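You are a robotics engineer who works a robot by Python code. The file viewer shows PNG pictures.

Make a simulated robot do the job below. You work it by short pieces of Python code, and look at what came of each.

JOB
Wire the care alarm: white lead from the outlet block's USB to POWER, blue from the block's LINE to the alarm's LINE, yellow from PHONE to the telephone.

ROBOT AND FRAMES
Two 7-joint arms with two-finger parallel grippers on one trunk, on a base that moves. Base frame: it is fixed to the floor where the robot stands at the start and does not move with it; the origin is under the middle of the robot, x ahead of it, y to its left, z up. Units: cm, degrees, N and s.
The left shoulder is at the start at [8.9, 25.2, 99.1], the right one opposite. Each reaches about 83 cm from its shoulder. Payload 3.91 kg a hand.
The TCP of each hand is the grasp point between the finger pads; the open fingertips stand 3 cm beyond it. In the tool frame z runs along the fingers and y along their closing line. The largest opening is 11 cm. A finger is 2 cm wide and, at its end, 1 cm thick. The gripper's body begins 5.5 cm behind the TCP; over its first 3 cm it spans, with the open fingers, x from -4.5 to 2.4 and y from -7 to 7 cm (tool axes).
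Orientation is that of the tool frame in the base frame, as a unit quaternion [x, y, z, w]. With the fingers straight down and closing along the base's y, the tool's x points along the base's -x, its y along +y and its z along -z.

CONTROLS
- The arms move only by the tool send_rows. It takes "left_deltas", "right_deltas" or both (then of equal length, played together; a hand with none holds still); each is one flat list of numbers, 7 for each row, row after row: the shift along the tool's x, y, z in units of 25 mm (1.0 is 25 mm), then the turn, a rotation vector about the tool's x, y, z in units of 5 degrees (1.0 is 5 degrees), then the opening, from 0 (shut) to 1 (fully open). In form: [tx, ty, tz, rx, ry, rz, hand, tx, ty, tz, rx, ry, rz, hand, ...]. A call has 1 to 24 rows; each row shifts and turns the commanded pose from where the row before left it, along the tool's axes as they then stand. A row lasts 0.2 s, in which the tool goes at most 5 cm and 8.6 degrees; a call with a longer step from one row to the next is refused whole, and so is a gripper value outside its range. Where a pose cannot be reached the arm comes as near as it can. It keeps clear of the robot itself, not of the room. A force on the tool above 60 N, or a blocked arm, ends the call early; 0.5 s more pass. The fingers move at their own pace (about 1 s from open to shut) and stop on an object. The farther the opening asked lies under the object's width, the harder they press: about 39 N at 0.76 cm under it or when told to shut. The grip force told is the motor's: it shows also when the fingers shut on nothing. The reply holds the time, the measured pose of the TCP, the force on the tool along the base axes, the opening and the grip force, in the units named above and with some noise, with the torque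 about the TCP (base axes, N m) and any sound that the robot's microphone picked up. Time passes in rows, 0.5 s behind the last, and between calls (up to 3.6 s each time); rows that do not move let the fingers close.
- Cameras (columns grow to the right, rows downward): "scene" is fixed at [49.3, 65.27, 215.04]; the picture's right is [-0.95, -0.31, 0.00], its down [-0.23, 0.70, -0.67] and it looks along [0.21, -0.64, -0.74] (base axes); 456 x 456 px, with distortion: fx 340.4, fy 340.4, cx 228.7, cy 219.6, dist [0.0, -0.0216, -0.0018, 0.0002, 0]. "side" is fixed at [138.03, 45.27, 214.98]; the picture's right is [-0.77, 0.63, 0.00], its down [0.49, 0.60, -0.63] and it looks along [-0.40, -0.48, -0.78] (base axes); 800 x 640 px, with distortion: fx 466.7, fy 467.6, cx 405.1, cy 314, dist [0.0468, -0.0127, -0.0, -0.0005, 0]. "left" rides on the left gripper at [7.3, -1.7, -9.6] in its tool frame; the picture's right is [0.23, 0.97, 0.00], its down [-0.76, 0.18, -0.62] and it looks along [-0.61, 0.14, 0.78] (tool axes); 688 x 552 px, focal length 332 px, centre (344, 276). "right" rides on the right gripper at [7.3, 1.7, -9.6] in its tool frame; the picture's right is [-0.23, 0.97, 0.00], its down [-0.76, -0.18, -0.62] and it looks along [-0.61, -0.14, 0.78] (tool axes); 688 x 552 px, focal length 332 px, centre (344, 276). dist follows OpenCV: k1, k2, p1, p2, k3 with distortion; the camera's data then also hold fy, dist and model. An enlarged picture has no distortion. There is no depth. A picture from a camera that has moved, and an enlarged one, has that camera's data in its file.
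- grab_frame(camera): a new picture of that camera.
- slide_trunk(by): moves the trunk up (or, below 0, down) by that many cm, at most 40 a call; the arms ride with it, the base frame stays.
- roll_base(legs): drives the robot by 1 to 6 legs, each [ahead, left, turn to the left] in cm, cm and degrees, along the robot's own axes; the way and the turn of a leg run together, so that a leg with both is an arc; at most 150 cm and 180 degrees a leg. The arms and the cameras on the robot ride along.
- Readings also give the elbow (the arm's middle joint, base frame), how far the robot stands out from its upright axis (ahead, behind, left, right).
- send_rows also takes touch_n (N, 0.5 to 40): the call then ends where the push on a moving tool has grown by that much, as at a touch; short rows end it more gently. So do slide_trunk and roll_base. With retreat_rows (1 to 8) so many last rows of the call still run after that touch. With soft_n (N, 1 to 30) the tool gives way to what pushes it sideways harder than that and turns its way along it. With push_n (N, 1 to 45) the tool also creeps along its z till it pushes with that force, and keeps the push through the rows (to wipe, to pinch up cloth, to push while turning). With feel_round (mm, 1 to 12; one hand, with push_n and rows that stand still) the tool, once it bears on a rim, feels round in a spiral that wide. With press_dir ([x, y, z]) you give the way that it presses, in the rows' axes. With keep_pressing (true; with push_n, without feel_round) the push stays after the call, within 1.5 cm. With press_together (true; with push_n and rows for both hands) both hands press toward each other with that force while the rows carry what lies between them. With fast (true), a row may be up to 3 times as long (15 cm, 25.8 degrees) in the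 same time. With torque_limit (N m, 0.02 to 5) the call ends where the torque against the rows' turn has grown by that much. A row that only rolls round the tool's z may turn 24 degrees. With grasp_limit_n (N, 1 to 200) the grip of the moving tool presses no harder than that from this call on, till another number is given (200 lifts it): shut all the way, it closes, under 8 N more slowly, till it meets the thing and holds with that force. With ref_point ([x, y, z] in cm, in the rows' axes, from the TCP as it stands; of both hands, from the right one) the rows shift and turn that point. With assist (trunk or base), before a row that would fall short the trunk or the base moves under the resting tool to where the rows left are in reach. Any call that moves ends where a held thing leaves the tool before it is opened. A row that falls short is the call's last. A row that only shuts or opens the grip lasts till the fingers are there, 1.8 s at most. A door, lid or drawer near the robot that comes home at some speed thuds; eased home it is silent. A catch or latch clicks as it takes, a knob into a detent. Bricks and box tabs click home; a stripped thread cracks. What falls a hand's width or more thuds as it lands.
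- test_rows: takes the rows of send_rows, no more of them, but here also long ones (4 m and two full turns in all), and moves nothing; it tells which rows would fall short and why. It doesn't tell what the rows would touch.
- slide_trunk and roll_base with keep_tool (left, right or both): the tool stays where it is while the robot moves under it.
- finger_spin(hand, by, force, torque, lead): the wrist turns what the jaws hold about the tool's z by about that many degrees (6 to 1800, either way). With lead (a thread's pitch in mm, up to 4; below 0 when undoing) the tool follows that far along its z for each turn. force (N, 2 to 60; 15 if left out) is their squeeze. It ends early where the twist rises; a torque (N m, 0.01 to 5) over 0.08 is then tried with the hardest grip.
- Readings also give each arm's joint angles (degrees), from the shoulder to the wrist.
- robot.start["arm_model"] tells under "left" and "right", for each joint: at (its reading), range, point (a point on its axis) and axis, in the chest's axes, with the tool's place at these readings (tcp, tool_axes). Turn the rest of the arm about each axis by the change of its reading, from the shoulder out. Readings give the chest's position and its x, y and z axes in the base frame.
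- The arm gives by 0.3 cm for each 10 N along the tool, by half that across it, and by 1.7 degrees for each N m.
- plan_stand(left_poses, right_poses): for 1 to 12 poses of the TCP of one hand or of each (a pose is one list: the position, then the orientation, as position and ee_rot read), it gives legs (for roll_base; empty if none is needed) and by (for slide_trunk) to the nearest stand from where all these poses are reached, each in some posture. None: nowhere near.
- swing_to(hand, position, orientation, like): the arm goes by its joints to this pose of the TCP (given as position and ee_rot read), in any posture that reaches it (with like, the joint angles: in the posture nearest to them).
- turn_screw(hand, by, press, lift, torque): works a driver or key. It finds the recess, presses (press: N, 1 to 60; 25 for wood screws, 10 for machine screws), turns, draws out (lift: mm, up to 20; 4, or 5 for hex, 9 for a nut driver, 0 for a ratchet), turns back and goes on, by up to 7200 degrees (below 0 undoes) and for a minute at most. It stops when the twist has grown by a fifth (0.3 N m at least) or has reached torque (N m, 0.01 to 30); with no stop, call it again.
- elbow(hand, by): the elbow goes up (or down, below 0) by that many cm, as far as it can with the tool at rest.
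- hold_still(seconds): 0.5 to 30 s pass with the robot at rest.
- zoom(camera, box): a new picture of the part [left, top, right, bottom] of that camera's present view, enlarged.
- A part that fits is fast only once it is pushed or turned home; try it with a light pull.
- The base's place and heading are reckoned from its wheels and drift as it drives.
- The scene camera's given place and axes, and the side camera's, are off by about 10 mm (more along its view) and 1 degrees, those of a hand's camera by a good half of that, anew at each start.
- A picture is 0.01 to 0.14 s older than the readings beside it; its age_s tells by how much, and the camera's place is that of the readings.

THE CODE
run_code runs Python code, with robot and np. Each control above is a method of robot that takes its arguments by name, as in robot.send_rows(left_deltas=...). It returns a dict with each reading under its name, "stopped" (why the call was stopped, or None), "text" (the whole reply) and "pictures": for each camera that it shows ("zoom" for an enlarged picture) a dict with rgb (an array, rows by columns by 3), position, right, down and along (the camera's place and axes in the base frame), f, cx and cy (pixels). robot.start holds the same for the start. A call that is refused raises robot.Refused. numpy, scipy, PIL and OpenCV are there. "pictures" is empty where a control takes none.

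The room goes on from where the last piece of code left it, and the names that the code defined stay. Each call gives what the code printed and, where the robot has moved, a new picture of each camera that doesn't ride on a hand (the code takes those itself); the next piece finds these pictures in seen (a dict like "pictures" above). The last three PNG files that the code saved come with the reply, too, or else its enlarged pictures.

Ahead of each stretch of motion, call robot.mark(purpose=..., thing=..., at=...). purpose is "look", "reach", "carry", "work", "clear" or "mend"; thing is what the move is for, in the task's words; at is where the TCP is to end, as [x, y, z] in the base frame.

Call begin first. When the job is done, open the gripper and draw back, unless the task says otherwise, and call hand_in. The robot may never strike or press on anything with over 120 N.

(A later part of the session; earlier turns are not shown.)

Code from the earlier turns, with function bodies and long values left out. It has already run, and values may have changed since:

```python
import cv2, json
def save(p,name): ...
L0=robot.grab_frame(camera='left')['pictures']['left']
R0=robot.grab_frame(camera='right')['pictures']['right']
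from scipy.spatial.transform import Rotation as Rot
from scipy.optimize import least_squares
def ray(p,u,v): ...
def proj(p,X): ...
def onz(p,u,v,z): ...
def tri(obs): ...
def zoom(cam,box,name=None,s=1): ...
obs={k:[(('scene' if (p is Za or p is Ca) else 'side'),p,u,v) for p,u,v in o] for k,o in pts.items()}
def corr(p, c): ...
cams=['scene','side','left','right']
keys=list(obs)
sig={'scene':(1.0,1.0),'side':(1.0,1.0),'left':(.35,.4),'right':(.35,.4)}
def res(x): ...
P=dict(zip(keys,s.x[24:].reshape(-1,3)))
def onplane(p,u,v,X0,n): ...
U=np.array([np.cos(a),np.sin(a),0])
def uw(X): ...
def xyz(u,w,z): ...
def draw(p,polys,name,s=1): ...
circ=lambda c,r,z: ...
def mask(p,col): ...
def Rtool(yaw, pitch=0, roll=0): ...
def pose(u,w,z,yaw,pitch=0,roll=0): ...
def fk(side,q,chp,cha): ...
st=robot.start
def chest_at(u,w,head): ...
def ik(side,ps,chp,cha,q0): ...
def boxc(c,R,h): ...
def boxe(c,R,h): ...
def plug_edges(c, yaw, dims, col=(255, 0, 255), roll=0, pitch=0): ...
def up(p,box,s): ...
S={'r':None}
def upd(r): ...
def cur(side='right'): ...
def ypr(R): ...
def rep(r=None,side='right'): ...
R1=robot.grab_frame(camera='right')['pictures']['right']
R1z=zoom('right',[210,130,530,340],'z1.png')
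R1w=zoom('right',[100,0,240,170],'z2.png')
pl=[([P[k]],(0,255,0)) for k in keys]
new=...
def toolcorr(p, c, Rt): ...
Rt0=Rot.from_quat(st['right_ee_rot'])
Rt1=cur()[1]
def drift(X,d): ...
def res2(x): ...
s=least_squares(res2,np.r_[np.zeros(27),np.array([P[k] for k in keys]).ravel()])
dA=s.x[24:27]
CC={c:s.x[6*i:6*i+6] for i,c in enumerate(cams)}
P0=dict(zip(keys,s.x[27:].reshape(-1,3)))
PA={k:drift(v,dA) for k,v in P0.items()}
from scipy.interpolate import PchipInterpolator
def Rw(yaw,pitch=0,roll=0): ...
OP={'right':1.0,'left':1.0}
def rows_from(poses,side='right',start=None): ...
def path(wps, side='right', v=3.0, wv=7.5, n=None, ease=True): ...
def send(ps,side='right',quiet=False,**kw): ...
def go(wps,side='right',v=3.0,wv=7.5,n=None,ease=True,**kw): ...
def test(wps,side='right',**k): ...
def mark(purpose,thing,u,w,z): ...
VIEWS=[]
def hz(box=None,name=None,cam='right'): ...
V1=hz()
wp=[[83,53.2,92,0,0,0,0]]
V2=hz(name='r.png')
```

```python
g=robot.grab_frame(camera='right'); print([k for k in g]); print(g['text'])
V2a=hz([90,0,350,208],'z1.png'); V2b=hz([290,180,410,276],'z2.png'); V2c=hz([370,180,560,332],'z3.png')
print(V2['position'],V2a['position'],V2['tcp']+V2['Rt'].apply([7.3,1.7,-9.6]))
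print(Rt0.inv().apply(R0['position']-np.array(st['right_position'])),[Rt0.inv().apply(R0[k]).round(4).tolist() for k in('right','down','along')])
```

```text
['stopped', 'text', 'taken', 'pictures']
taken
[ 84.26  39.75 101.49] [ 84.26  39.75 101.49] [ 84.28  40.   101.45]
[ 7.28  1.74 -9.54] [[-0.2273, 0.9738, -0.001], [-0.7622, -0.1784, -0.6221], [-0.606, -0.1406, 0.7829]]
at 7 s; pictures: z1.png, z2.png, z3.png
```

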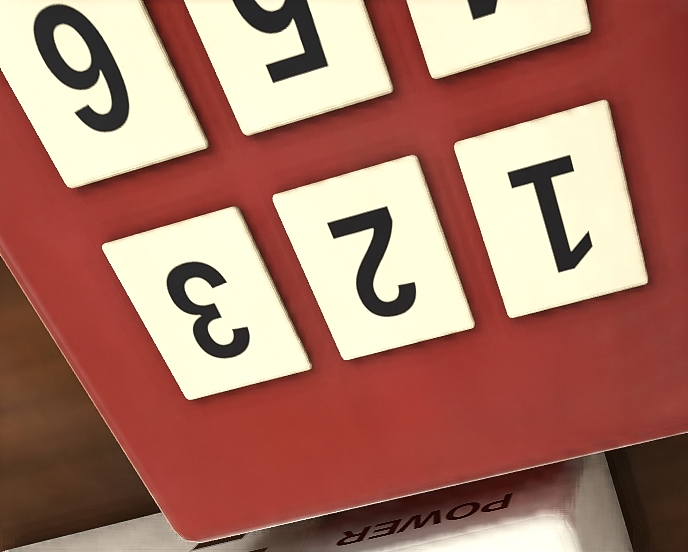

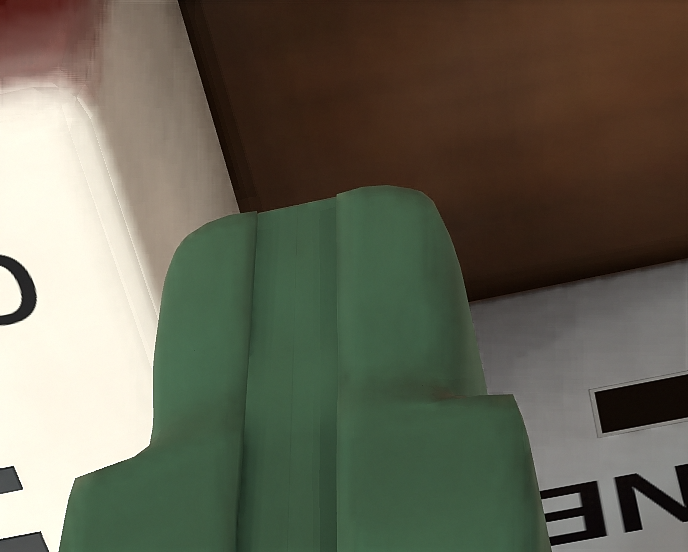

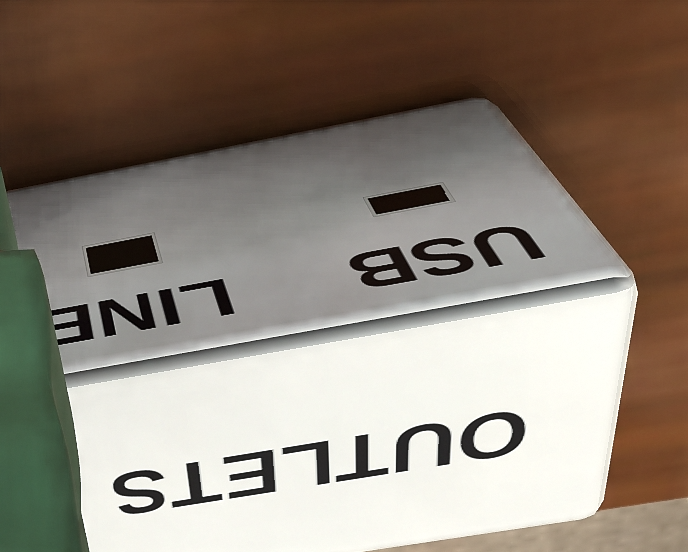

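```python
al_=np.array([-0.6073,-0.1424,0.7816]); al_/=np.linalg.norm(al_); ri_=np.array([-0.1424,0.6073,0]); ri_/=np.linalg.norm(ri_); dn_=np.cross(al_,ri_)
MT={'right':(np.array([7.3,1.71,-9.6]),np.array([ri_,dn_,al_]).T)}
al2=al_*[1,-1,1]; ri2=ri_*[-1,1,1]; MT['left']=(np.array([7.3,-1.71,-9.6]),np.array([ri2,np.cross(al2,ri2),al2]).T)
def toolof(p,side='right'):
    Rc=np.array([p['right'],p['down'],p['along']]).T
    R=Rot.from_matrix(Rc@MT[side][1].T); return np.array(p['position'])-R.apply(MT[side][0]),R
def cur(side='right'): return toolof(robot.grab_frame(camera=side)['pictures'][side],side)
for p in (R0,R1,V1,V2):
    t,R=toolof(p); print(t,uw(t),ypr(R))
print(toolof(L0,'left')[0],ypr(toolof(L0,'left')[1]))
def rep(r=None,side='right'):
    r=r or S['r']; p,R=cur(side)
    print('t',r['time'],'stop',r['stopped'],'| uwz',uw(p),'ypr',ypr(R),'F',uw(r[side+'_contact_force']),'T',uw(r[side+'_ft_torque']),'open',r[side+'_opening'],'grip',r[side+'_gripper_force'],'elbow',uw(r[side+'_elbow']),'q',r[side+'_joint angles'])
    std=('time','left_','right_','trunk travel','robot x','stands out','chest ','right joints allow','left joints allow')
    ex=[l for l in r['text'].split('\n') if not l.startswith(std)]
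    if ex: print('   >>',ex)
CAL=CC['right'].copy()
def cal(p,c=None): return toolcorr(p,CAL if c is None else c,toolof(p)[1])
def tp(p,X): t,R=toolof(p); return t+R.apply(X)
for c in (np.zeros(6),CAL):
    print([proj(cal(V2b,c),tp(V2b,X)) for X in ([1,0,3],[1,-1,3],[1,1,3])],[proj(cal(V1,c),tp(V1,X)) for X in ([1,5.5,3],[-1,5.5,3],[1,-5.5,3],[-1,-5.5,3])])
# SIFT matches between V1 and V2
sift=cv2.SIFT_create(nfeatures=0,contrastThreshold=0.01)
def warp_to(pa,pb,z):
    # homography a->b through the plane at height z
    src=np.float32([[100,50],[600,50],[600,300],[100,300]]); dst=np.float32([proj(pb,onz(pa,u,v,z)) for u,v in src])
    return cv2.getPerspectiveTransform(src,dst)
H=warp_to(cal(V1),cal(V2),85.4)
im=cv2.warpPerspective(V1['rgb'],H,(688,552)); save((im//2+V2['rgb']//2).astype(np.uint8),'z1.png')
save(up(V1,(170,150,570,400),2)['rgb'],'z2.png')
```

```text
[ 49.05  -9.2  105.38] [ 49.91  -0.02 105.38] [10.66  0.01 -0.03]
[ 81.05  35.23 105.31] [ 73.19  49.54 105.31] [-0.72  0.02 -0.05]
[ 81.05  35.23 105.31] [ 73.19  49.54 105.31] [-0.72  0.02 -0.05]
[91.08 36.7  91.87] [82.78 52.83 91.87] [-0.24 -0.14  0.01]
[ 37.49  32.3  105.34] [10.49 -0.04  0.11]
[array([278.6 , 172.99]), array([146.9 , 201.01]), array([413.02, 144.39])] [array([473.81, 181.28]), array([473.4 , 224.56]), array([217.76, 235.76]), array([236.93, 270.62])]
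[array([256.47, 204.16]), array([128.47, 231.17]), array([387.16, 176.58])] [array([466.3 , 187.72]), array([466.81, 229.72]), array([217.36, 240.25]), array([236.1 , 274.18])]
at 7 s; pictures: z1.png, z2.png
```

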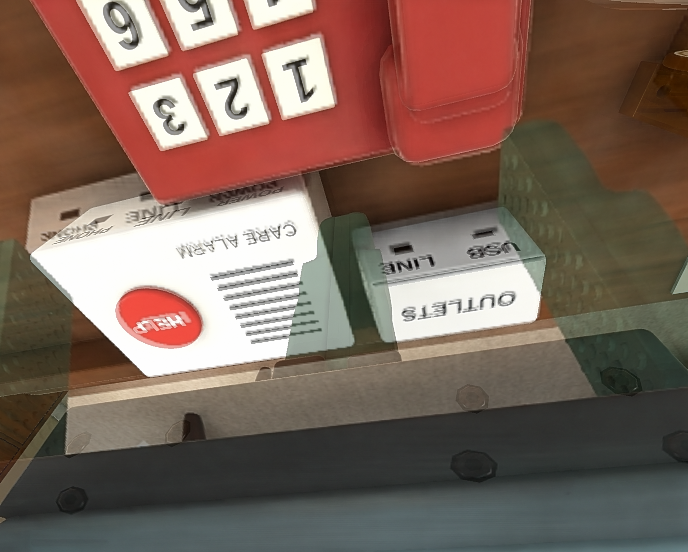

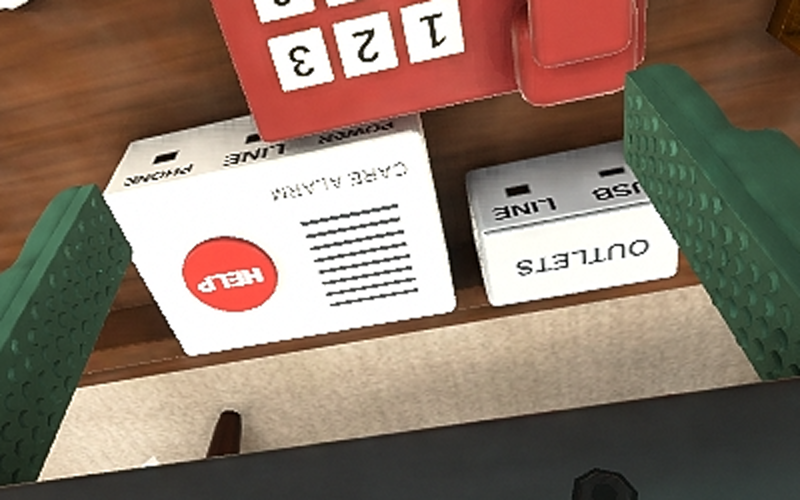

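```python
FING=[(V2b,297,205,(1,0),2.0),(V1,482.8,185.8,(1,5.5),1.),(V1,481.8,222.3,(-1,5.5),1.),(V1,217.3,242.8,(1,-5.5),1.),(V1,235.3,275.8,(-1,-5.5),1.)]
TR={ # tracks: name -> [(pic,u,v,sigma)]
'k3a':[(R1z,201,136,1),(V2a,102,244,1.5)],'k3b':[(R1z,259,123,1),(V2a,237,206,1.5)],'k3c':[(R1z,273,179,1),(V2a,312,368,1.5)],'k3d':[(R1z,218,191,1),(V2a,189,401,1.5)],
'k1a':[(R1z,346,103,1),(V2a,454,143,1.5)],'k1b':[(R1z,408,88,1),(V2a,608,99,1.5)],'k1c':[(R1z,413,149,1),(V2a,648,284,1.5)],'k1d':[(R1z,355,161,1),(V2a,510,319,1.5)],
'bLINE':[(R1z,470,298.5,1),(V2c,122.5,254.5,1.5)],'bUSB':[(R1z,571.5,278.5,1.5),(V2c,408.5,199,1.5)],
'help':[(R1z,161,389,1.5),(V2,158,319,1)],'PHONE':[(R1z,91.5,262.5,1),(V2,100,219.5,.7)],
'alcorner':[(R1z,119,473,2),(V2,148,376,1)],'blk':[(R1z,641,388,2),(V2c,602,515,3)],
'aFL':[(V2b,78,90,6),(R1z,368,240,8)],'phBR':[(R1z,198,245,2),(V2a,186,540,3)]}
def bundle(TR,FING,c0,prior=(.35,.45),show=True,posesig=(0.08,0.1)):
    names=list(TR); X0=np.array([tri([(cal(p,c0),u,v) for p,u,v,s_ in TR[n]])[0] for n in names])
    pk={}
    for n in names:
        for p,*_ in TR[n]: pk.setdefault(tuple(p['position']),len(pk))
    m=len(pk); RT={}
    for n in names:
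        for p,*_ in TR[n]: RT[id(p)]=toolof(p)[1]
    def f(x):
        c=x[:6]; hw,tz=x[6:8]; E=x[8:8+6*m].reshape(m,6); X=x[8+6*m:].reshape(-1,3)
        r=list(c[:3]/prior[0])+list(np.degrees(c[3:])/prior[1])+[(hw-.9)/.15,(tz-3)/.07]+list((E[:,:3]/posesig[0]).ravel())+list((np.degrees(E[:,3:])/posesig[1]).ravel())
        for p,u,v,(sx,y),s_ in FING: r+=list((proj(cal(p,c),tp(p,[sx*hw,y,tz]))-[u,v])/s_)
        cache={}
        for n,Xk in zip(names,X):
            for p,u,v,s_ in TR[n]:
                if id(p) not in cache: cache[id(p)]=corr(toolcorr(p,c,RT[id(p)]),E[pk[tuple(p['position'])]])
                r+=list((proj(cache[id(p)],Xk)-[u,v])/s_)
        return np.array(r)
    s=least_squares(f,np.r_[c0,.9,3,np.zeros(6*m),X0.ravel()])
    X=dict(zip(names,s.x[8+6*m:].reshape(-1,3)))
    sd=np.sqrt(np.diag(np.linalg.inv(s.jac.T@s.jac)))
    if show:
        print('cal',s.x[:3],np.degrees(s.x[3:6]),'+-',sd[:3],np.degrees(sd[3:6]),'hw,tz',s.x[6:8],'rms',np.sqrt(np.mean(s.fun**2)))
        print('pose errs',[(e[:3].round(2).tolist(),np.degrees(e[3:]).round(2).tolist()) for e in s.x[8:8+6*m].reshape(m,6)])
        for n in names: print(n,uw(X[n]))
    return s.x[:6],X
CAL,XX=bundle(TR,FING,np.zeros(6))
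```

```text
cal [-0.21 -0.06  0.53] [0.03 0.21 0.69] +- [0.07 0.07 0.09] [0.26 0.32 0.21] hw,tz [0.87 2.98] rms 0.4418785385135689
pose errs [([-0.02, -0.05, -0.02], [-0.03, 0.02, -0.02]), ([0.02, 0.05, 0.02], [0.01, -0.01, 0.01])]
k3a [76.04 44.75 84.61]
k3b [76.09 47.29 84.78]
k3c [78.65 47.19 84.68]
k3d [78.66 44.63 84.52]
k1a [76.15 50.98 84.84]
k1b [76.19 53.45 84.93]
k1c [78.77 53.35 84.82]
k1d [78.78 50.86 84.56]
bLINE [90.13 55.48 80.43]
bUSB [87.79 60.05 83.84]
help [88.54 38.2  84.97]
PHONE [82.19 36.15 81.29]
alcorner [94.51 33.17 84.59]
blk [94.6  63.08 85.36]
aFL [82.31 50.75 85.06]
phBR [81.2  42.77 84.22]
at 7 s; pictures: none, as the robot has not moved
```

```python
r=go([[83.2,52.8,85.2,0,0,0,0]],v=1.5,touch_n=4)
V3=hz(name='z1.png'); V3a=hz([20,0,364,276]); V3b=hz([360,120,600,312],'z2.png')
if not r['stopped']:
    mark('work','telephone',72,52.6,85.2)
    r=go([[72,52.6,85.2,0,0,0,0]],v=1.0,touch_n=25)
    V4=hz(name='r.png')
```

```text
t 10.2 stop None | uwz [83.43 52.98 85.04] ypr [0.28 0.02 0.18] F [ 0.37 -0.34 -0.4 ] T [0.02 0.   0.06] open 0.04 grip 28.6 elbow [ 65.84  28.   102.35] q [132.5, 15.0, -90.1, 75.8, 95.4, -92.8, 60.0]
t 15.2 stop None | uwz [72.19 52.43 85.42] ypr [0.01 0.55 0.03] F [ 8.35 -0.06 -1.3 ] T [-0.   -0.04 -0.04] open 0.04 grip 28.8 elbow [ 64.28  22.66 102.87] q [132.8, 24.3, -88.4, 105.6, 96.3, -92.4, 80.9]
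at 15 s; pictures: scene, side, z1.png, z2.png, r.png
```

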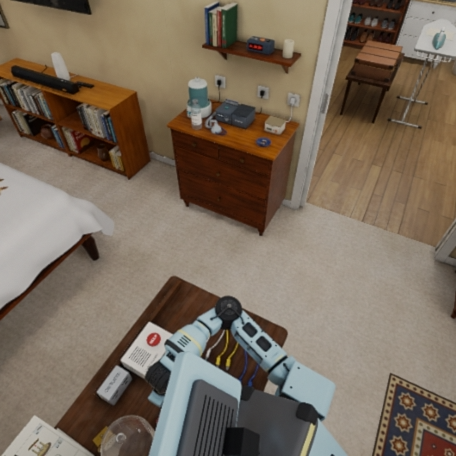

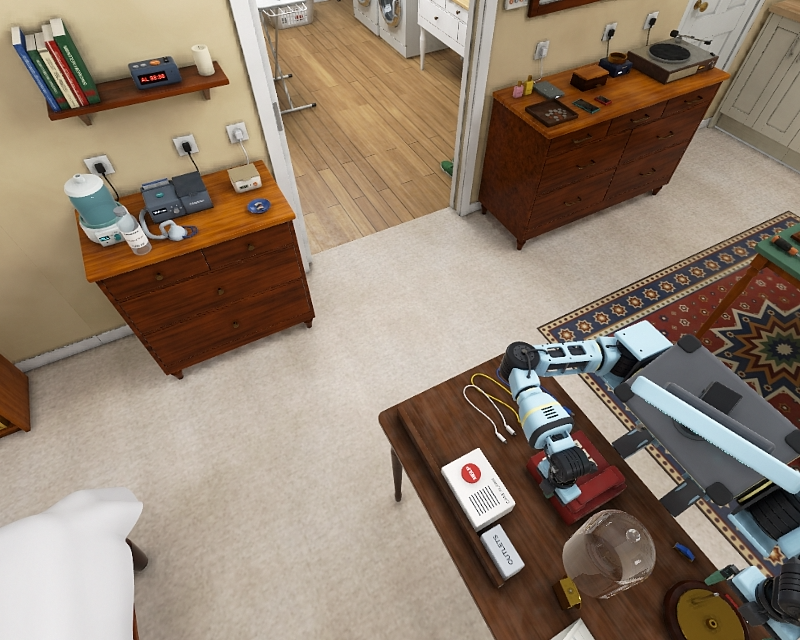

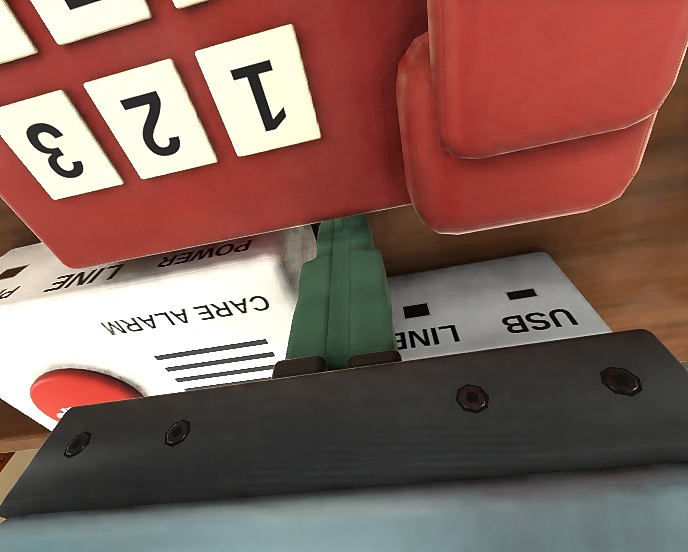

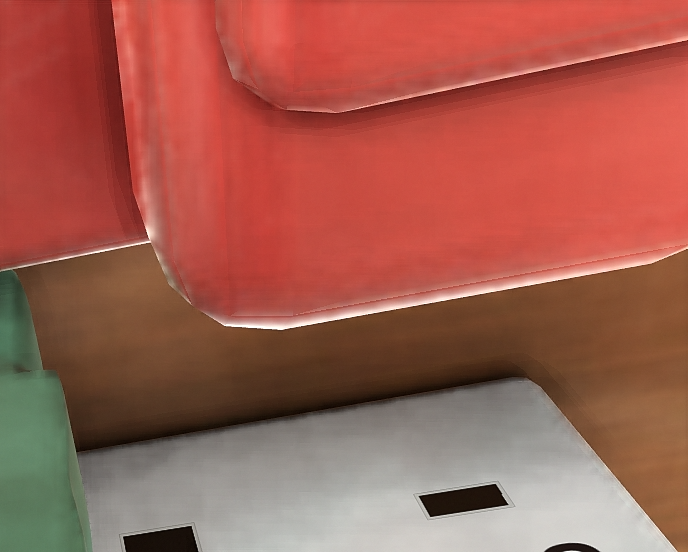

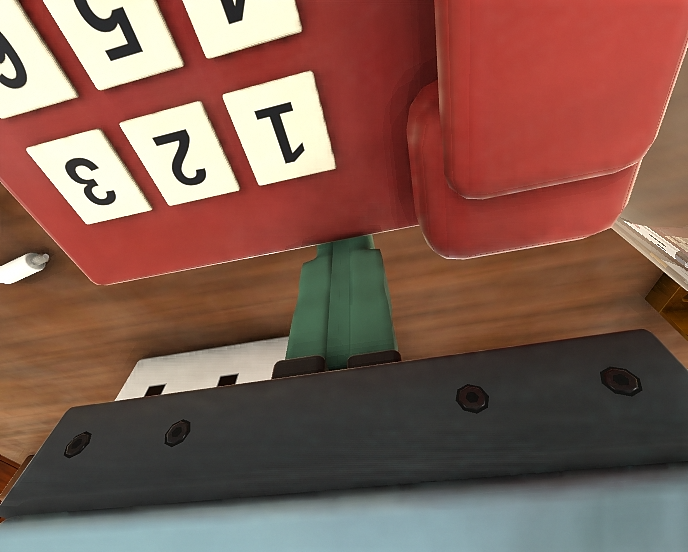

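```python
V4a=hz([100,320,300,420]); V4b=hz([0,220,100,300])
CMD={'right':(xyz(72.02,52.62,85.31),Rw(-0.11,0.01,-0.14)),'left':cur('left')}
def rows_from(poses,side='right',start=None):
    p,R=start or CMD[side]; out=[]
    for p2,R2,o in poses:
        out+=list(R.inv().apply(p2-p)/2.5)+list(np.degrees((R.inv()*R2).as_rotvec())/5)+[float(np.clip(o,0,1))]
        p,R=p2,R2
    return [float(v) for v in out]
def cmdv(side='right'): return np.r_[uw(CMD[side][0]),ypr(CMD[side][1])]
def path(wps,side='right',v=3.0,wv=7.5,n=None,ease=True):
    y=cmdv(side); y[3]+=360*np.round((wps[0][3]-y[3])/360)
    A=np.array([list(y)+[OP[side]*11]]+[list(w) for w in wps],float)
    seg=np.maximum(np.maximum(np.linalg.norm(np.diff(A[:,:3],axis=0),axis=1)/v,np.linalg.norm(np.diff(A[:,3:6],axis=0),axis=1)/wv),.3)
    T=np.r_[0,np.cumsum(seg)]; f=PchipInterpolator(T,A)
    n=n or max(1,int(np.ceil(T[-1]*(1.2 if ease else 1))))
    while True:
        s=np.linspace(0,1,n+1)
        if ease: s=0.65*s+0.35*(3*s**2-2*s**3)
        B=f(s[1:]*T[-1])
        ps=[(xyz(*b[:3]),Rw(*b[3:6]),b[6]/11) for b in B]
        rw=np.array(rows_from(ps,side)).reshape(-1,7)
        if np.linalg.norm(rw[:,:3],axis=1).max()<1.95 and np.linalg.norm(rw[:,3:6],axis=1).max()<1.7: return ps
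        n+=1
def send(ps,side='right',quiet=False,**kw):
    r=None
    while ps:
        a,ps=ps[:24],ps[24:]
        r=upd(robot.send_rows(**{side+'_deltas':rows_from(a,side)},**kw)); OP[side]=a[-1][2]
        special=r['stopped'] or 'push_n' in kw or 'soft_n' in kw
        CMD[side]=cur(side) if special else (a[-1][0],a[-1][1])
        if not quiet:
            rep(r,side); print('    read',uw(r[side+'_position']),'cmd',cmdv(side))
        if r['stopped']: break
    return r
mark('reach','white lead, USB plug',68.3,31.2,82.5)
wp=[[73.3,52.4,87,0,0,0,0.3],[73.6,50.5,90.5,3,0,0,1.5],[73,44,91.5,15,0,0,3.2]]
go(wp,v=2.5)
V5=hz(name='r.png')
q=proj(cal(V5),xyz(82.2,42,81.3)); V5a=hz([q[0]-130,q[1]-100,q[0]+130,q[1]+108],'z1.png')
q=proj(cal(V5),xyz(89,58,81.3)); V5b=hz([q[0]-75,q[1]-60,q[0]+75,q[1]+60],'z2.png')
```

```text
t 17.0 stop None | uwz [72.98 43.97 91.64] ypr [14.85 -0.11  0.14] F [0.28 0.15 0.7 ] T [ 0.02 -0.02  0.  ] open 3.22 grip 0.0 elbow [ 60.32  16.32 104.62] q [135.5, 36.5, -82.5, 107.3, 101.5, -100.1, 56.8]
    read [72.88 43.91 91.77] cmd [73.  44.  91.5 15.  -0.   0. ]
at 17 s; pictures: scene, side, r.png, z1.png, z2.png
```

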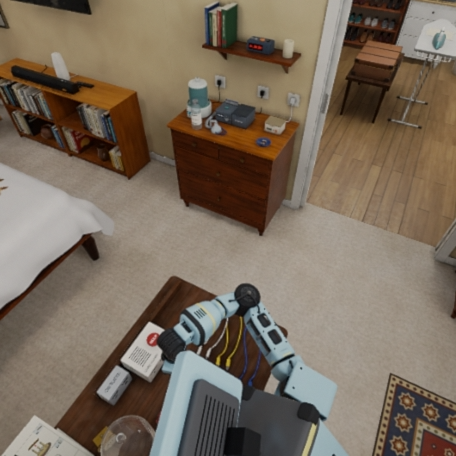

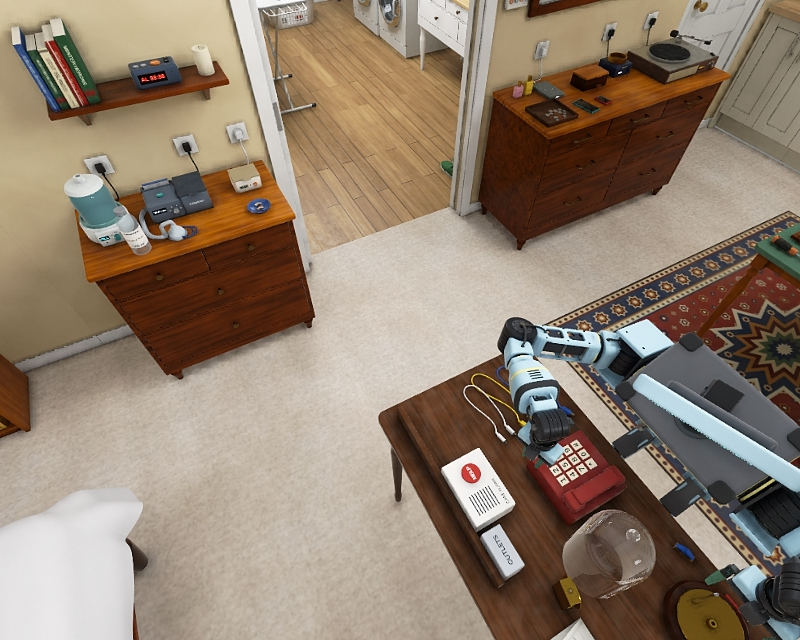

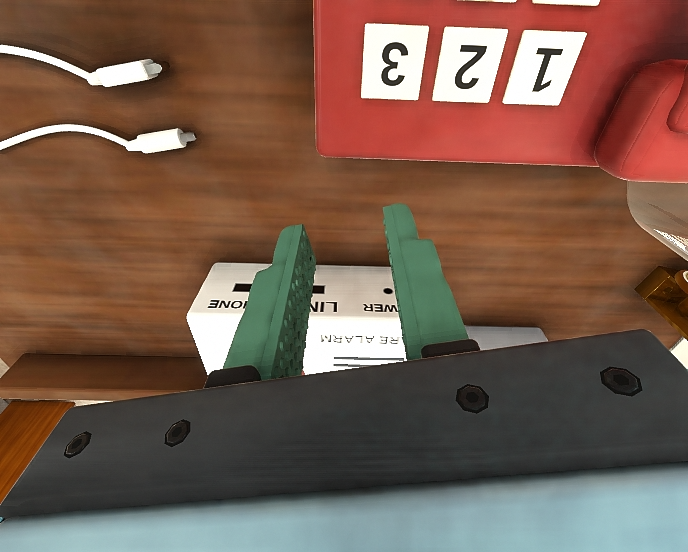

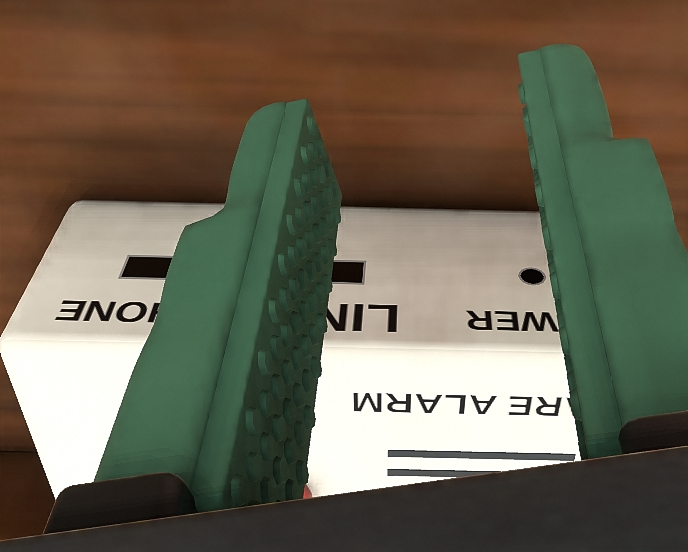

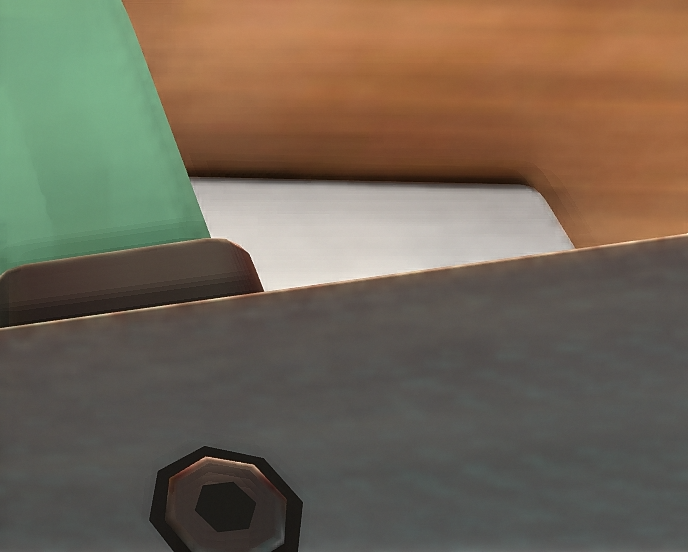

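```python
V5c=hz([70,40,220,160],'z1.png')
go([[70.5,36,89.5,58,0,0,3.2],[68.3,31.2,86,99,0,0,3.2]],v=2.5)
V6=hz(name='r.png')
q=proj(cal(V6),xyz(68.3,31.2,79.3)); V6a=hz([q[0]-100,q[1]-80,q[0]+100,q[1]+80],'z2.png')
```

```text
t 20.3 stop None | uwz [68.32 31.34 86.04] ypr [99.08  0.13  0.12] F [ 0.24  0.35 -0.1 ] T [-0.03 -0.02  0.02] open 3.22 grip 0.0 elbow [ 51.15   6.06 100.25] q [126.6, 61.0, -80.1, 122.6, 96.1, -98.5, -37.5]
    read [68.29 31.25 86.13] cmd [68.3 31.2 86.  99.  -0.   0. ]
at 20 s; pictures: scene, side, z1.png, r.png, z2.png
```

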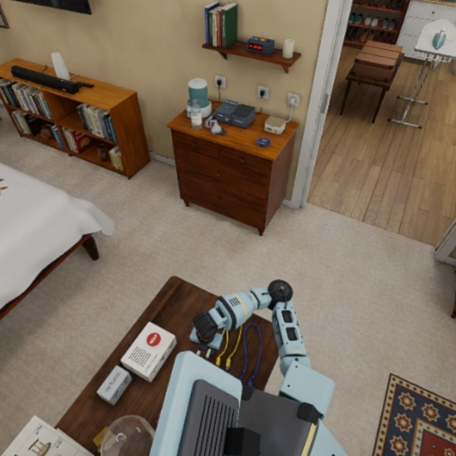

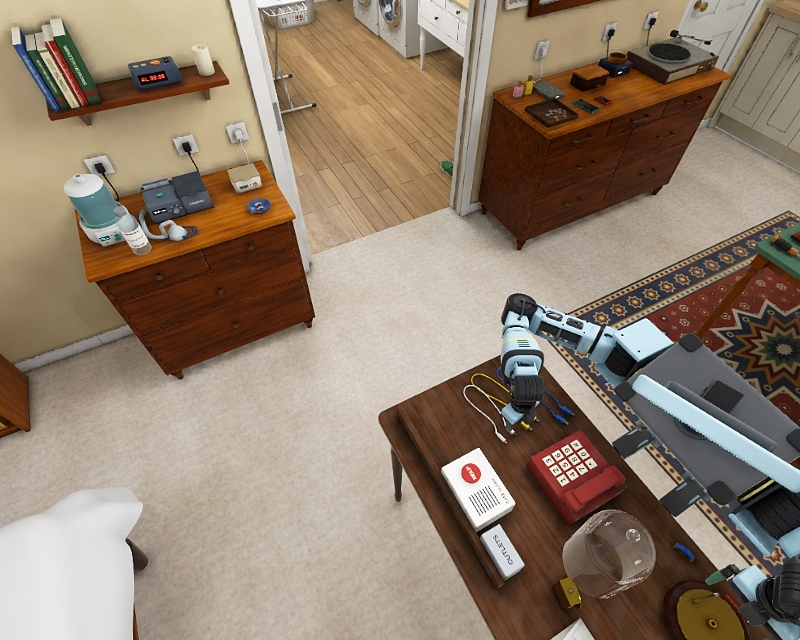

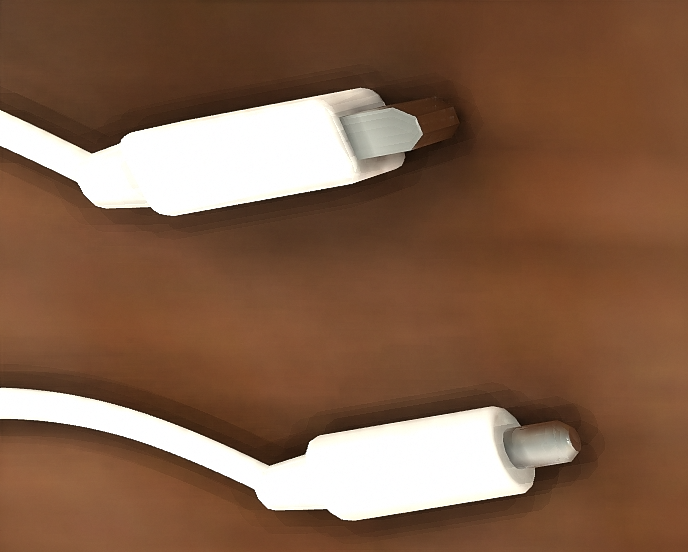

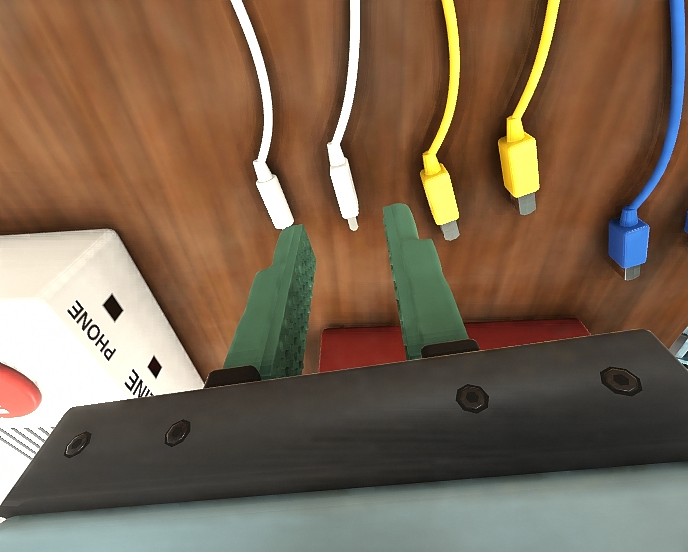

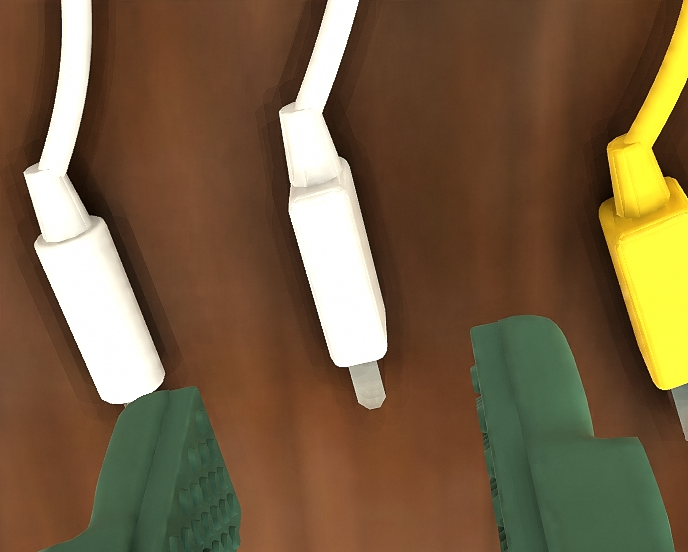

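```python
V6b=hz([80,275,200,395],'z1.png'); save(V4a,'z2.png'); V6c=hz([400,100,570,250],'z3.png')
def dark_quads(p,thr=60,amin=60):
    g=p['rgb'].max(2); m=(g<thr).astype(np.uint8)
    n,lab,stt,cen=cv2.connectedComponentsWithStats(m)
    out=[]
    for i in range(1,n):
        if amin<stt[i,4]<12000:
            cnt=max(cv2.findContours((lab==i).astype(np.uint8),cv2.RETR_EXTERNAL,cv2.CHAIN_APPROX_NONE)[0],key=len)
            sol=stt[i,4]/max(cv2.contourArea(cv2.convexHull(cnt)),1)
            if sol>.95: out.append((cen[i].round(1).tolist(),int(stt[i,4]),cv2.approxPolyDP(cnt,3,True).reshape(-1,2).tolist()))
    return out
for n in ['V6b','V4a','V5a','V3b','V2c','R1z','V3']:
    print(n); 
    for o in dark_quads(globals()[n],70): print('  ',o)
```

```text
V6b
   ([220.0, 150.5], 5657, [[214, 89], [174, 139], [228, 212], [265, 162]])
   ([411.7, 423.3], 3417, [[407, 372], [379, 422], [417, 475], [443, 424]])
   ([362.8, 531.2], 410, [[371, 508], [348, 551], [359, 548], [376, 516]])
   ([602.9, 539.7], 4468, [[687, 517], [439, 551], [687, 551]])
   ([380.2, 539.5], 261, [[384, 524], [369, 551], [381, 549], [389, 533]])
   ([396.5, 546.7], 110, [[395, 539], [390, 548], [404, 551]])
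V4a
   ([666.3, 234.0], 68, [[687, 232], [649, 237]])
   ([642.5, 271.6], 5210, [[687, 235], [608, 249], [601, 257], [590, 306], [687, 293]])
   ([438.7, 311.5], 1971, [[473, 291], [415, 299], [403, 332], [463, 324]])
   ([188.5, 346.5], 1788, [[224, 326], [169, 334], [152, 367], [208, 359]])
V5a
   ([146.6, 266.9], 880, [[121, 276], [165, 277], [171, 258], [129, 257]])
   ([531.7, 275.9], 258, [[520, 275], [531, 283], [543, 278], [533, 269]])
   ([153.5, 311.9], 103, [[159, 303], [154, 303], [148, 321], [153, 320]])
   ([357.5, 317.1], 211, [[355, 304], [353, 330], [360, 330], [362, 305]])
   ([224.7, 346.6], 61, [[229, 333], [221, 364]])
   ([443.3, 470.2], 114, [[388, 469], [499, 471]])
V3b
   ([463.0, 500.0], 1760, [[507, 504], [495, 484], [419, 496], [430, 516]])
   ([162.4, 540.9], 1484, [[197, 548], [191, 526], [123, 537], [126, 551]])
   ([571.4, 547.6], 326, [[545, 551], [598, 551], [578, 543], [560, 544]])
V2c
   ([408.0, 199.1], 1283, [[449, 200], [440, 185], [368, 198], [376, 213]])
   ([121.3, 254.2], 1807, [[151, 236], [86, 248], [91, 273], [158, 260]])
   ([168.7, 306.7], 440, [[160, 290], [167, 324], [178, 323], [170, 289]])
   ([139.5, 361.0], 152, [[215, 348], [64, 374]])
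R1z
   ([186.1, 241.7], 111, [[194, 242], [191, 237], [184, 238], [179, 247]])
   ([91.4, 262.4], 173, [[104, 256], [82, 261], [79, 269], [100, 264]])
   ([571.2, 277.8], 156, [[585, 278], [581, 273], [558, 279], [565, 282]])
   ([470.0, 297.8], 227, [[483, 299], [480, 292], [457, 296], [460, 304]])
   ([168.8, 467.2], 106, [[218, 459], [120, 475]])
   ([587.3, 537.6], 6279, [[687, 510], [392, 551], [687, 551]])
   ([160.5, 543.7], 403, [[146, 550], [173, 551], [172, 539], [155, 535]])
V3
   ([77.9, 2.7], 167, [[65, 0], [70, 9], [98, 0]])
   ([315.4, 228.9], 88, [[320, 222], [311, 224], [316, 241]])
   ([10.7, 272.3], 144, [[25, 266], [6, 270], [0, 278], [12, 276]])
   ([521.0, 293.8], 211, [[536, 295], [532, 289], [506, 293], [510, 299]])
   ([415.7, 310.5], 292, [[426, 303], [403, 307], [405, 318], [429, 314]])
   ([434.5, 335.8], 77, [[431, 328], [435, 344], [439, 343]])
   ([24.7, 415.0], 68, [[0, 399], [50, 431]])
at 20 s; pictures: z1.png, z2.png, z3.png
```

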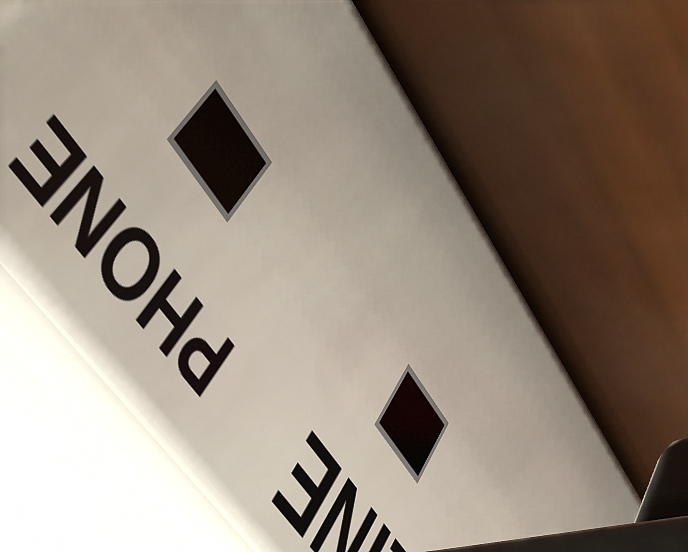

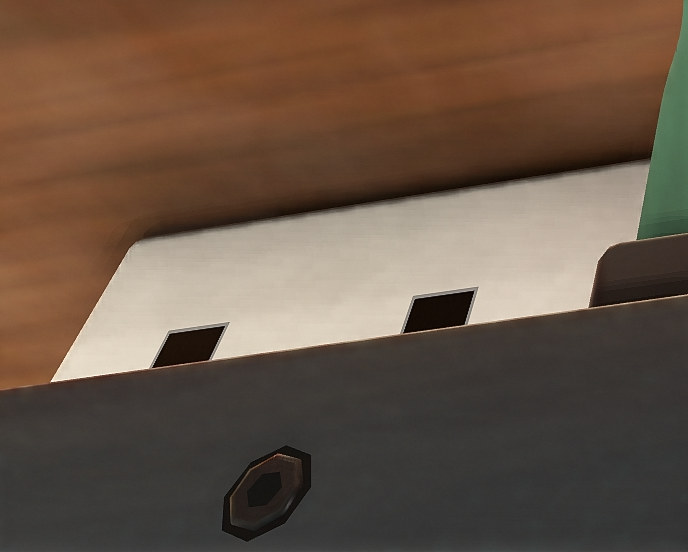

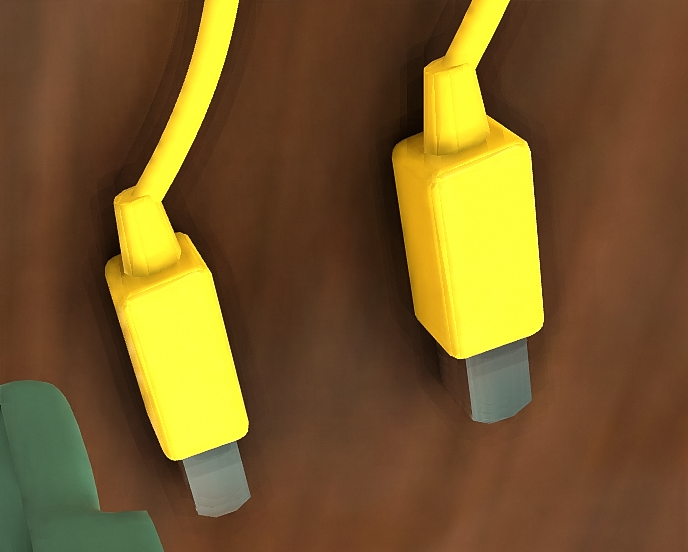

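```python
FING+= [(V5a,305,99.5,(1,-1.61),2.0),(V5a,340,200,(-1,-1.61),3.0),(V5a,518.5,53,(1,1.61),2.0)]
TR['bLINE']+= [(V3,415.7,310.5,.6)]; TR['bUSB']+=[(V3b,463,500,1.5)]
TR['PHONE']+=[(V6b,220,150.5,2)]
TR.update({
'PH bl':[(V6b,214,88,2),(V4a,169,334,1.5),(V5a,129,257,1.5)],
'PH br':[(V6b,266,162,2),(V4a,225,326,1.5)],
'PH tl':[(V6b,173,139,2),(V5a,121,277,1.5)],
'LN bl':[(V6b,407,371,2),(V4a,415,299,1.5)],
'LN br':[(V6b,444,424,2),(V4a,474,291,1.5),(V5a,363,263,1.5)],
'LN tr':[(V6b,417,476,2),(V5a,362,282,1.5)],
'w2 tip':[(V5c,422,133,2),(V6a,371,408,2),(R1w,348,323,2)],
'w2 boot':[(V5c,90,178,5),(V6a,301,110,3),(R1w,236,382,4)],
'w1 tip':[(V5c,574,441,3),(R1w,441,441,3)],
'w1 boot':[(V5c,267,484,5),(V6a,46,172,3),(R1w,330,497,4)],
'y1 tip':[(V6c,227,511,4),(R1w,263,82,4)],
'y1 boot':[(V6c,137,197,4),(R1w,165,205,5)],
})
CAL,XX=bundle(TR,FING,CAL)
n_=U
print('POWER',uw(onplane(cal(V5a),531.7,275.9,XX['LN br'],U)))
print('bottom edge',[uw(onplane(cal(V6b),u,v,XX['LN br'],U)) for u,v in[(352,0),(640,500)]],[uw(onplane(cal(V4a),u,v,XX['LN br'],U)) for u,v in[(145,238),(650,160)]])
```

```text
cal [-0.22 -0.02  0.58] [0.19 0.27 0.79] +- [0.06 0.05 0.08] [0.18 0.22 0.16] hw,tz [0.9  2.98] rms 0.5105903248897005
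pose errs [([-0.01, -0.03, 0.0], [0.0, 0.01, -0.01]), ([0.01, 0.04, 0.02], [-0.01, -0.01, -0.01]), ([0.01, 0.0, -0.0], [0.0, -0.0, -0.0]), ([0.06, 0.03, -0.01], [0.03, -0.03, -0.02]), ([0.01, 0.01, -0.01], [-0.0, 0.0, 0.02]), ([-0.08, -0.06, 0.0], [-0.04, 0.06, -0.01])]
k3a [76.01 44.74 84.62]
k3b [76.06 47.28 84.78]
k3c [78.62 47.17 84.69]
k3d [78.63 44.62 84.53]
k1a [76.14 50.97 84.83]
k1b [76.18 53.43 84.91]
k1c [78.76 53.33 84.81]
k1d [78.75 50.84 84.56]
bLINE [89.77 55.38 80.87]
bUSB [89.69 60.84 81.06]
help [88.47 38.19 85.  ]
PHONE [82.13 36.15 81.35]
alcorner [94.4  33.17 84.64]
blk [94.74 63.08 85.15]
aFL [82.27 50.73 85.07]
phBR [81.15 42.76 84.24]
PH bl [82.14 35.52 80.88]
PH br [82.15 36.81 80.87]
PH tl [82.14 35.53 81.79]
LN bl [82.2  41.07 80.88]
LN br [82.22 42.35 80.89]
LN tr [82.22 42.36 81.78]
w2 tip [68.18 33.57 79.11]
w2 boot [68.8  29.01 78.61]
w1 tip [72.   34.08 78.17]
w1 boot [72.63 29.63 78.37]
y1 tip [62.63 34.59 79.1 ]
y1 boot [64.22 29.91 78.48]
POWER [82.22 47.32 81.52]
bottom edge [array([82.22, 36.41, 77.93]), array([82.22, 48.47, 78.1 ])] [array([82.22, 33.29, 77.97]), array([82.22, 45.65, 78.2 ])]
at 20 s; pictures: none, as the robot has not moved
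```

```python
TZ=77.85
def fitplug(tip,boot):
    d=np.array(tip)-np.array(boot); yaw=np.degrees(np.arctan2(d[1],d[0])); d[2]=0; L=np.linalg.norm(d); return yaw,d/L,L
yaw,d,L=fitplug(XX['w2 tip'],XX['w2 boot']); print(yaw+10.6,L)
c=XX['w2 boot']+d*2.25; c[2]=TZ+.78; print(uw(c))
pl=plug_edges(c,yaw,((2.6,.85,1.56),(1.05,.45,1.2)))
draw(up(cal(V5c),(50,40,500,260),2),pl,'z1.png'); draw(up(cal(V6a),(220,70,460,430),2),pl,'z2.png')
```

```text
97.80361053870759 4.609341742298738
[68.5  31.23 78.63]
at 20 s; pictures: z1.png, z2.png
```

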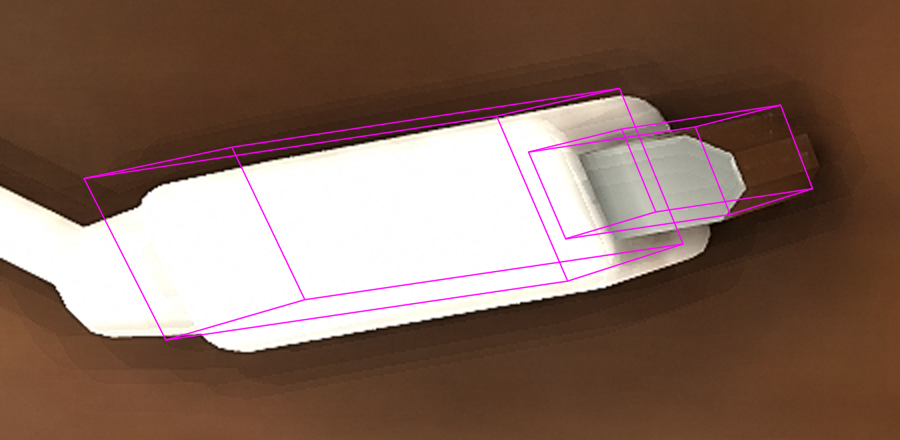

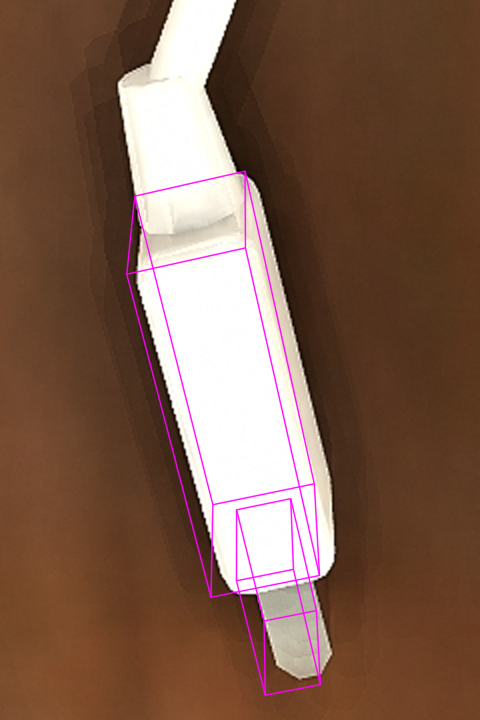

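```python
def FL(yaw): a=np.radians(yaw); return np.array([np.cos(a),np.sin(a)]),np.array([-np.sin(a),np.cos(a)])
def lin(wps,side='right'):
    return [(xyz(*b[:3]),Rw(*b[3:6]),b[6]/11) for b in np.array(wps,float)]
def scoop_pts(c,yaw,b,op,arc,sgn=1):
    # sgn=+1: left finger pushes to the right
    f,l=FL(yaw); out=[]
    for x,h in arc:
        p=np.array(c)+sgn*l*(b/2-x-op/2); out.append([p[0],p[1],TZ+h+3,yaw,0,0,op])
    return out
arcU=[(-.3,.97),(-.15,.97),(0,1.0),(.14,1.17),(.3,1.32),(.5,1.43),(.72,1.5),(.95,1.52),(1.2,1.52),(1.4,1.5)]
sp=scoop_pts([68.45,31.2],98,.85,2.4,arcU)
mark('work','white lead, USB plug: tip it flat',*sp[-1][:3])
first=list(sp[0]); above=list(first); above[2]+=1.6
ps=path([above,first],v=1.2)+lin(sp[1:])
send(ps)
V7=hz(name='r.png'); V7a=hz([220,120,440,296],'z1.png')
```

```text
t 23.3 stop None | uwz [70.59 31.4  82.42] ypr [98.09  0.2  -0.26] F [-0.57 -0.21  0.1 ] T [-0.03 -0.03  0.02] open 2.42 grip 0.0 elbow [52.26  6.89 98.25] q [122.0, 59.0, -81.6, 118.7, 90.6, -95.0, -39.2]
    read [70.59 31.54 82.47] cmd [70.6  31.5  82.35 98.   -0.    0.  ]
at 23 s; pictures: scene, side, r.png, z1.png
```

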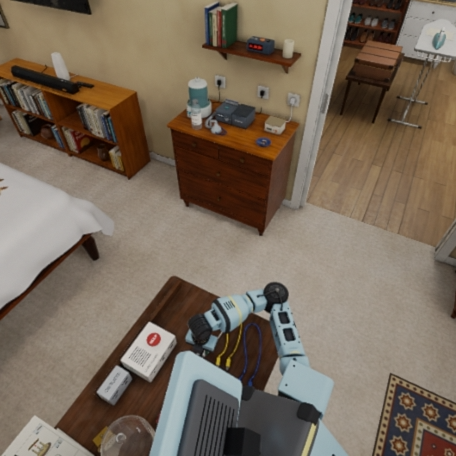

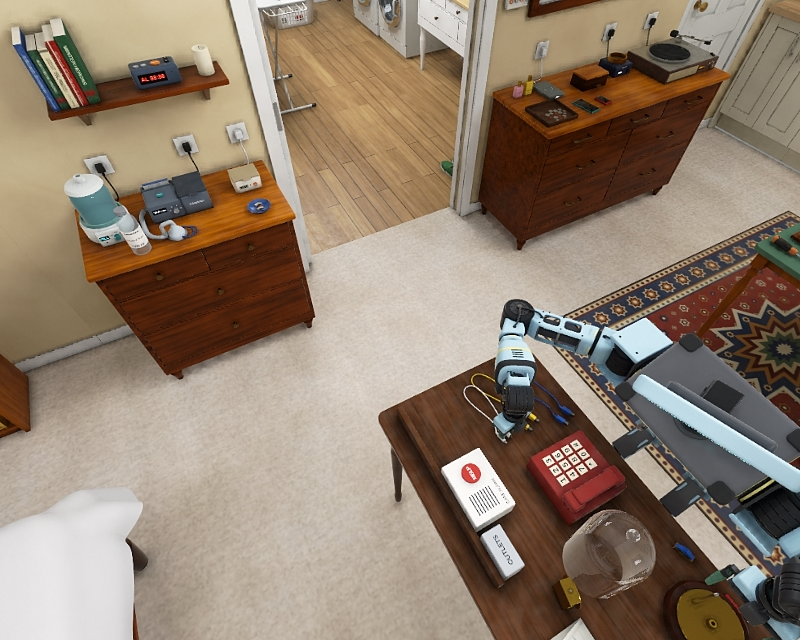

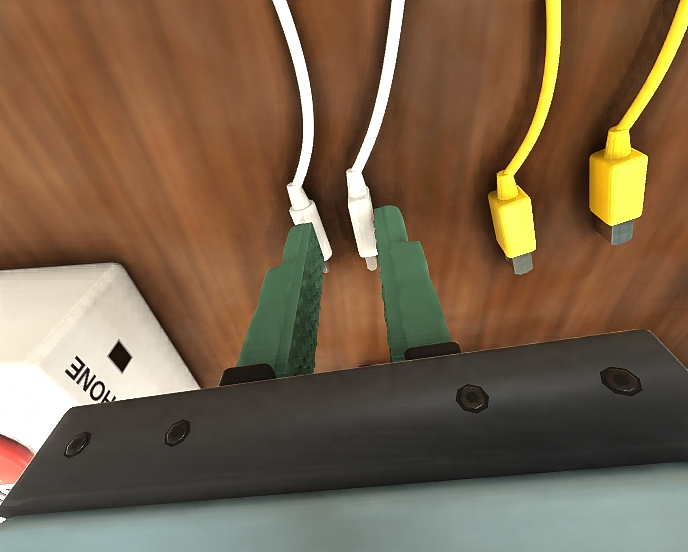

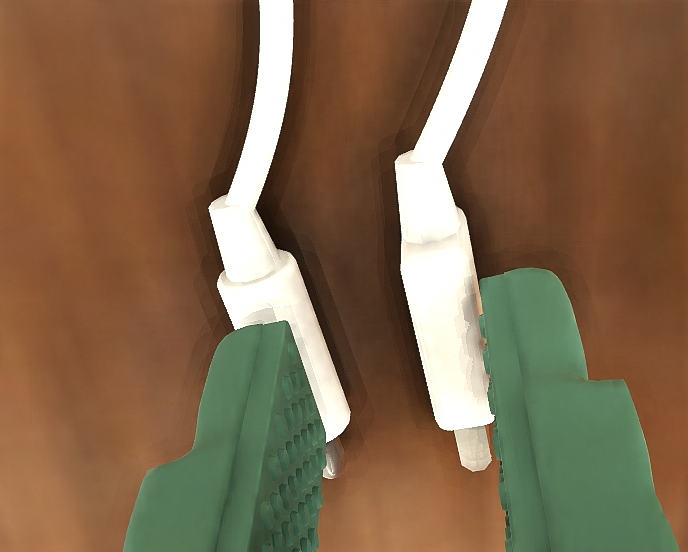

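```python
p=cal(V7a)
print('tip',uw(onz(p,476,470,79.11)),'boot',uw(onz(p,419,159,78.61)),'barrel boot',uw(onz(p,232,205,78.37)))
print('finger edge',uw(tp(V7a,[.9,1.21,3])))
Sd=zoom('side',[480,405,540,453],'z1.png'); Ce=zoom('scene',[180,325,250,395],'z2.png',2)
V7b=hz([330,155,420,285],'z3.png')
```

```text
tip [69.64 33.66 79.11] boot [70.1  29.05 78.61] barrel boot [72.61 29.51 78.37]
finger edge [69.53 30.35 79.41]
at 23 s; pictures: z1.png, z2.png, z3.png
```

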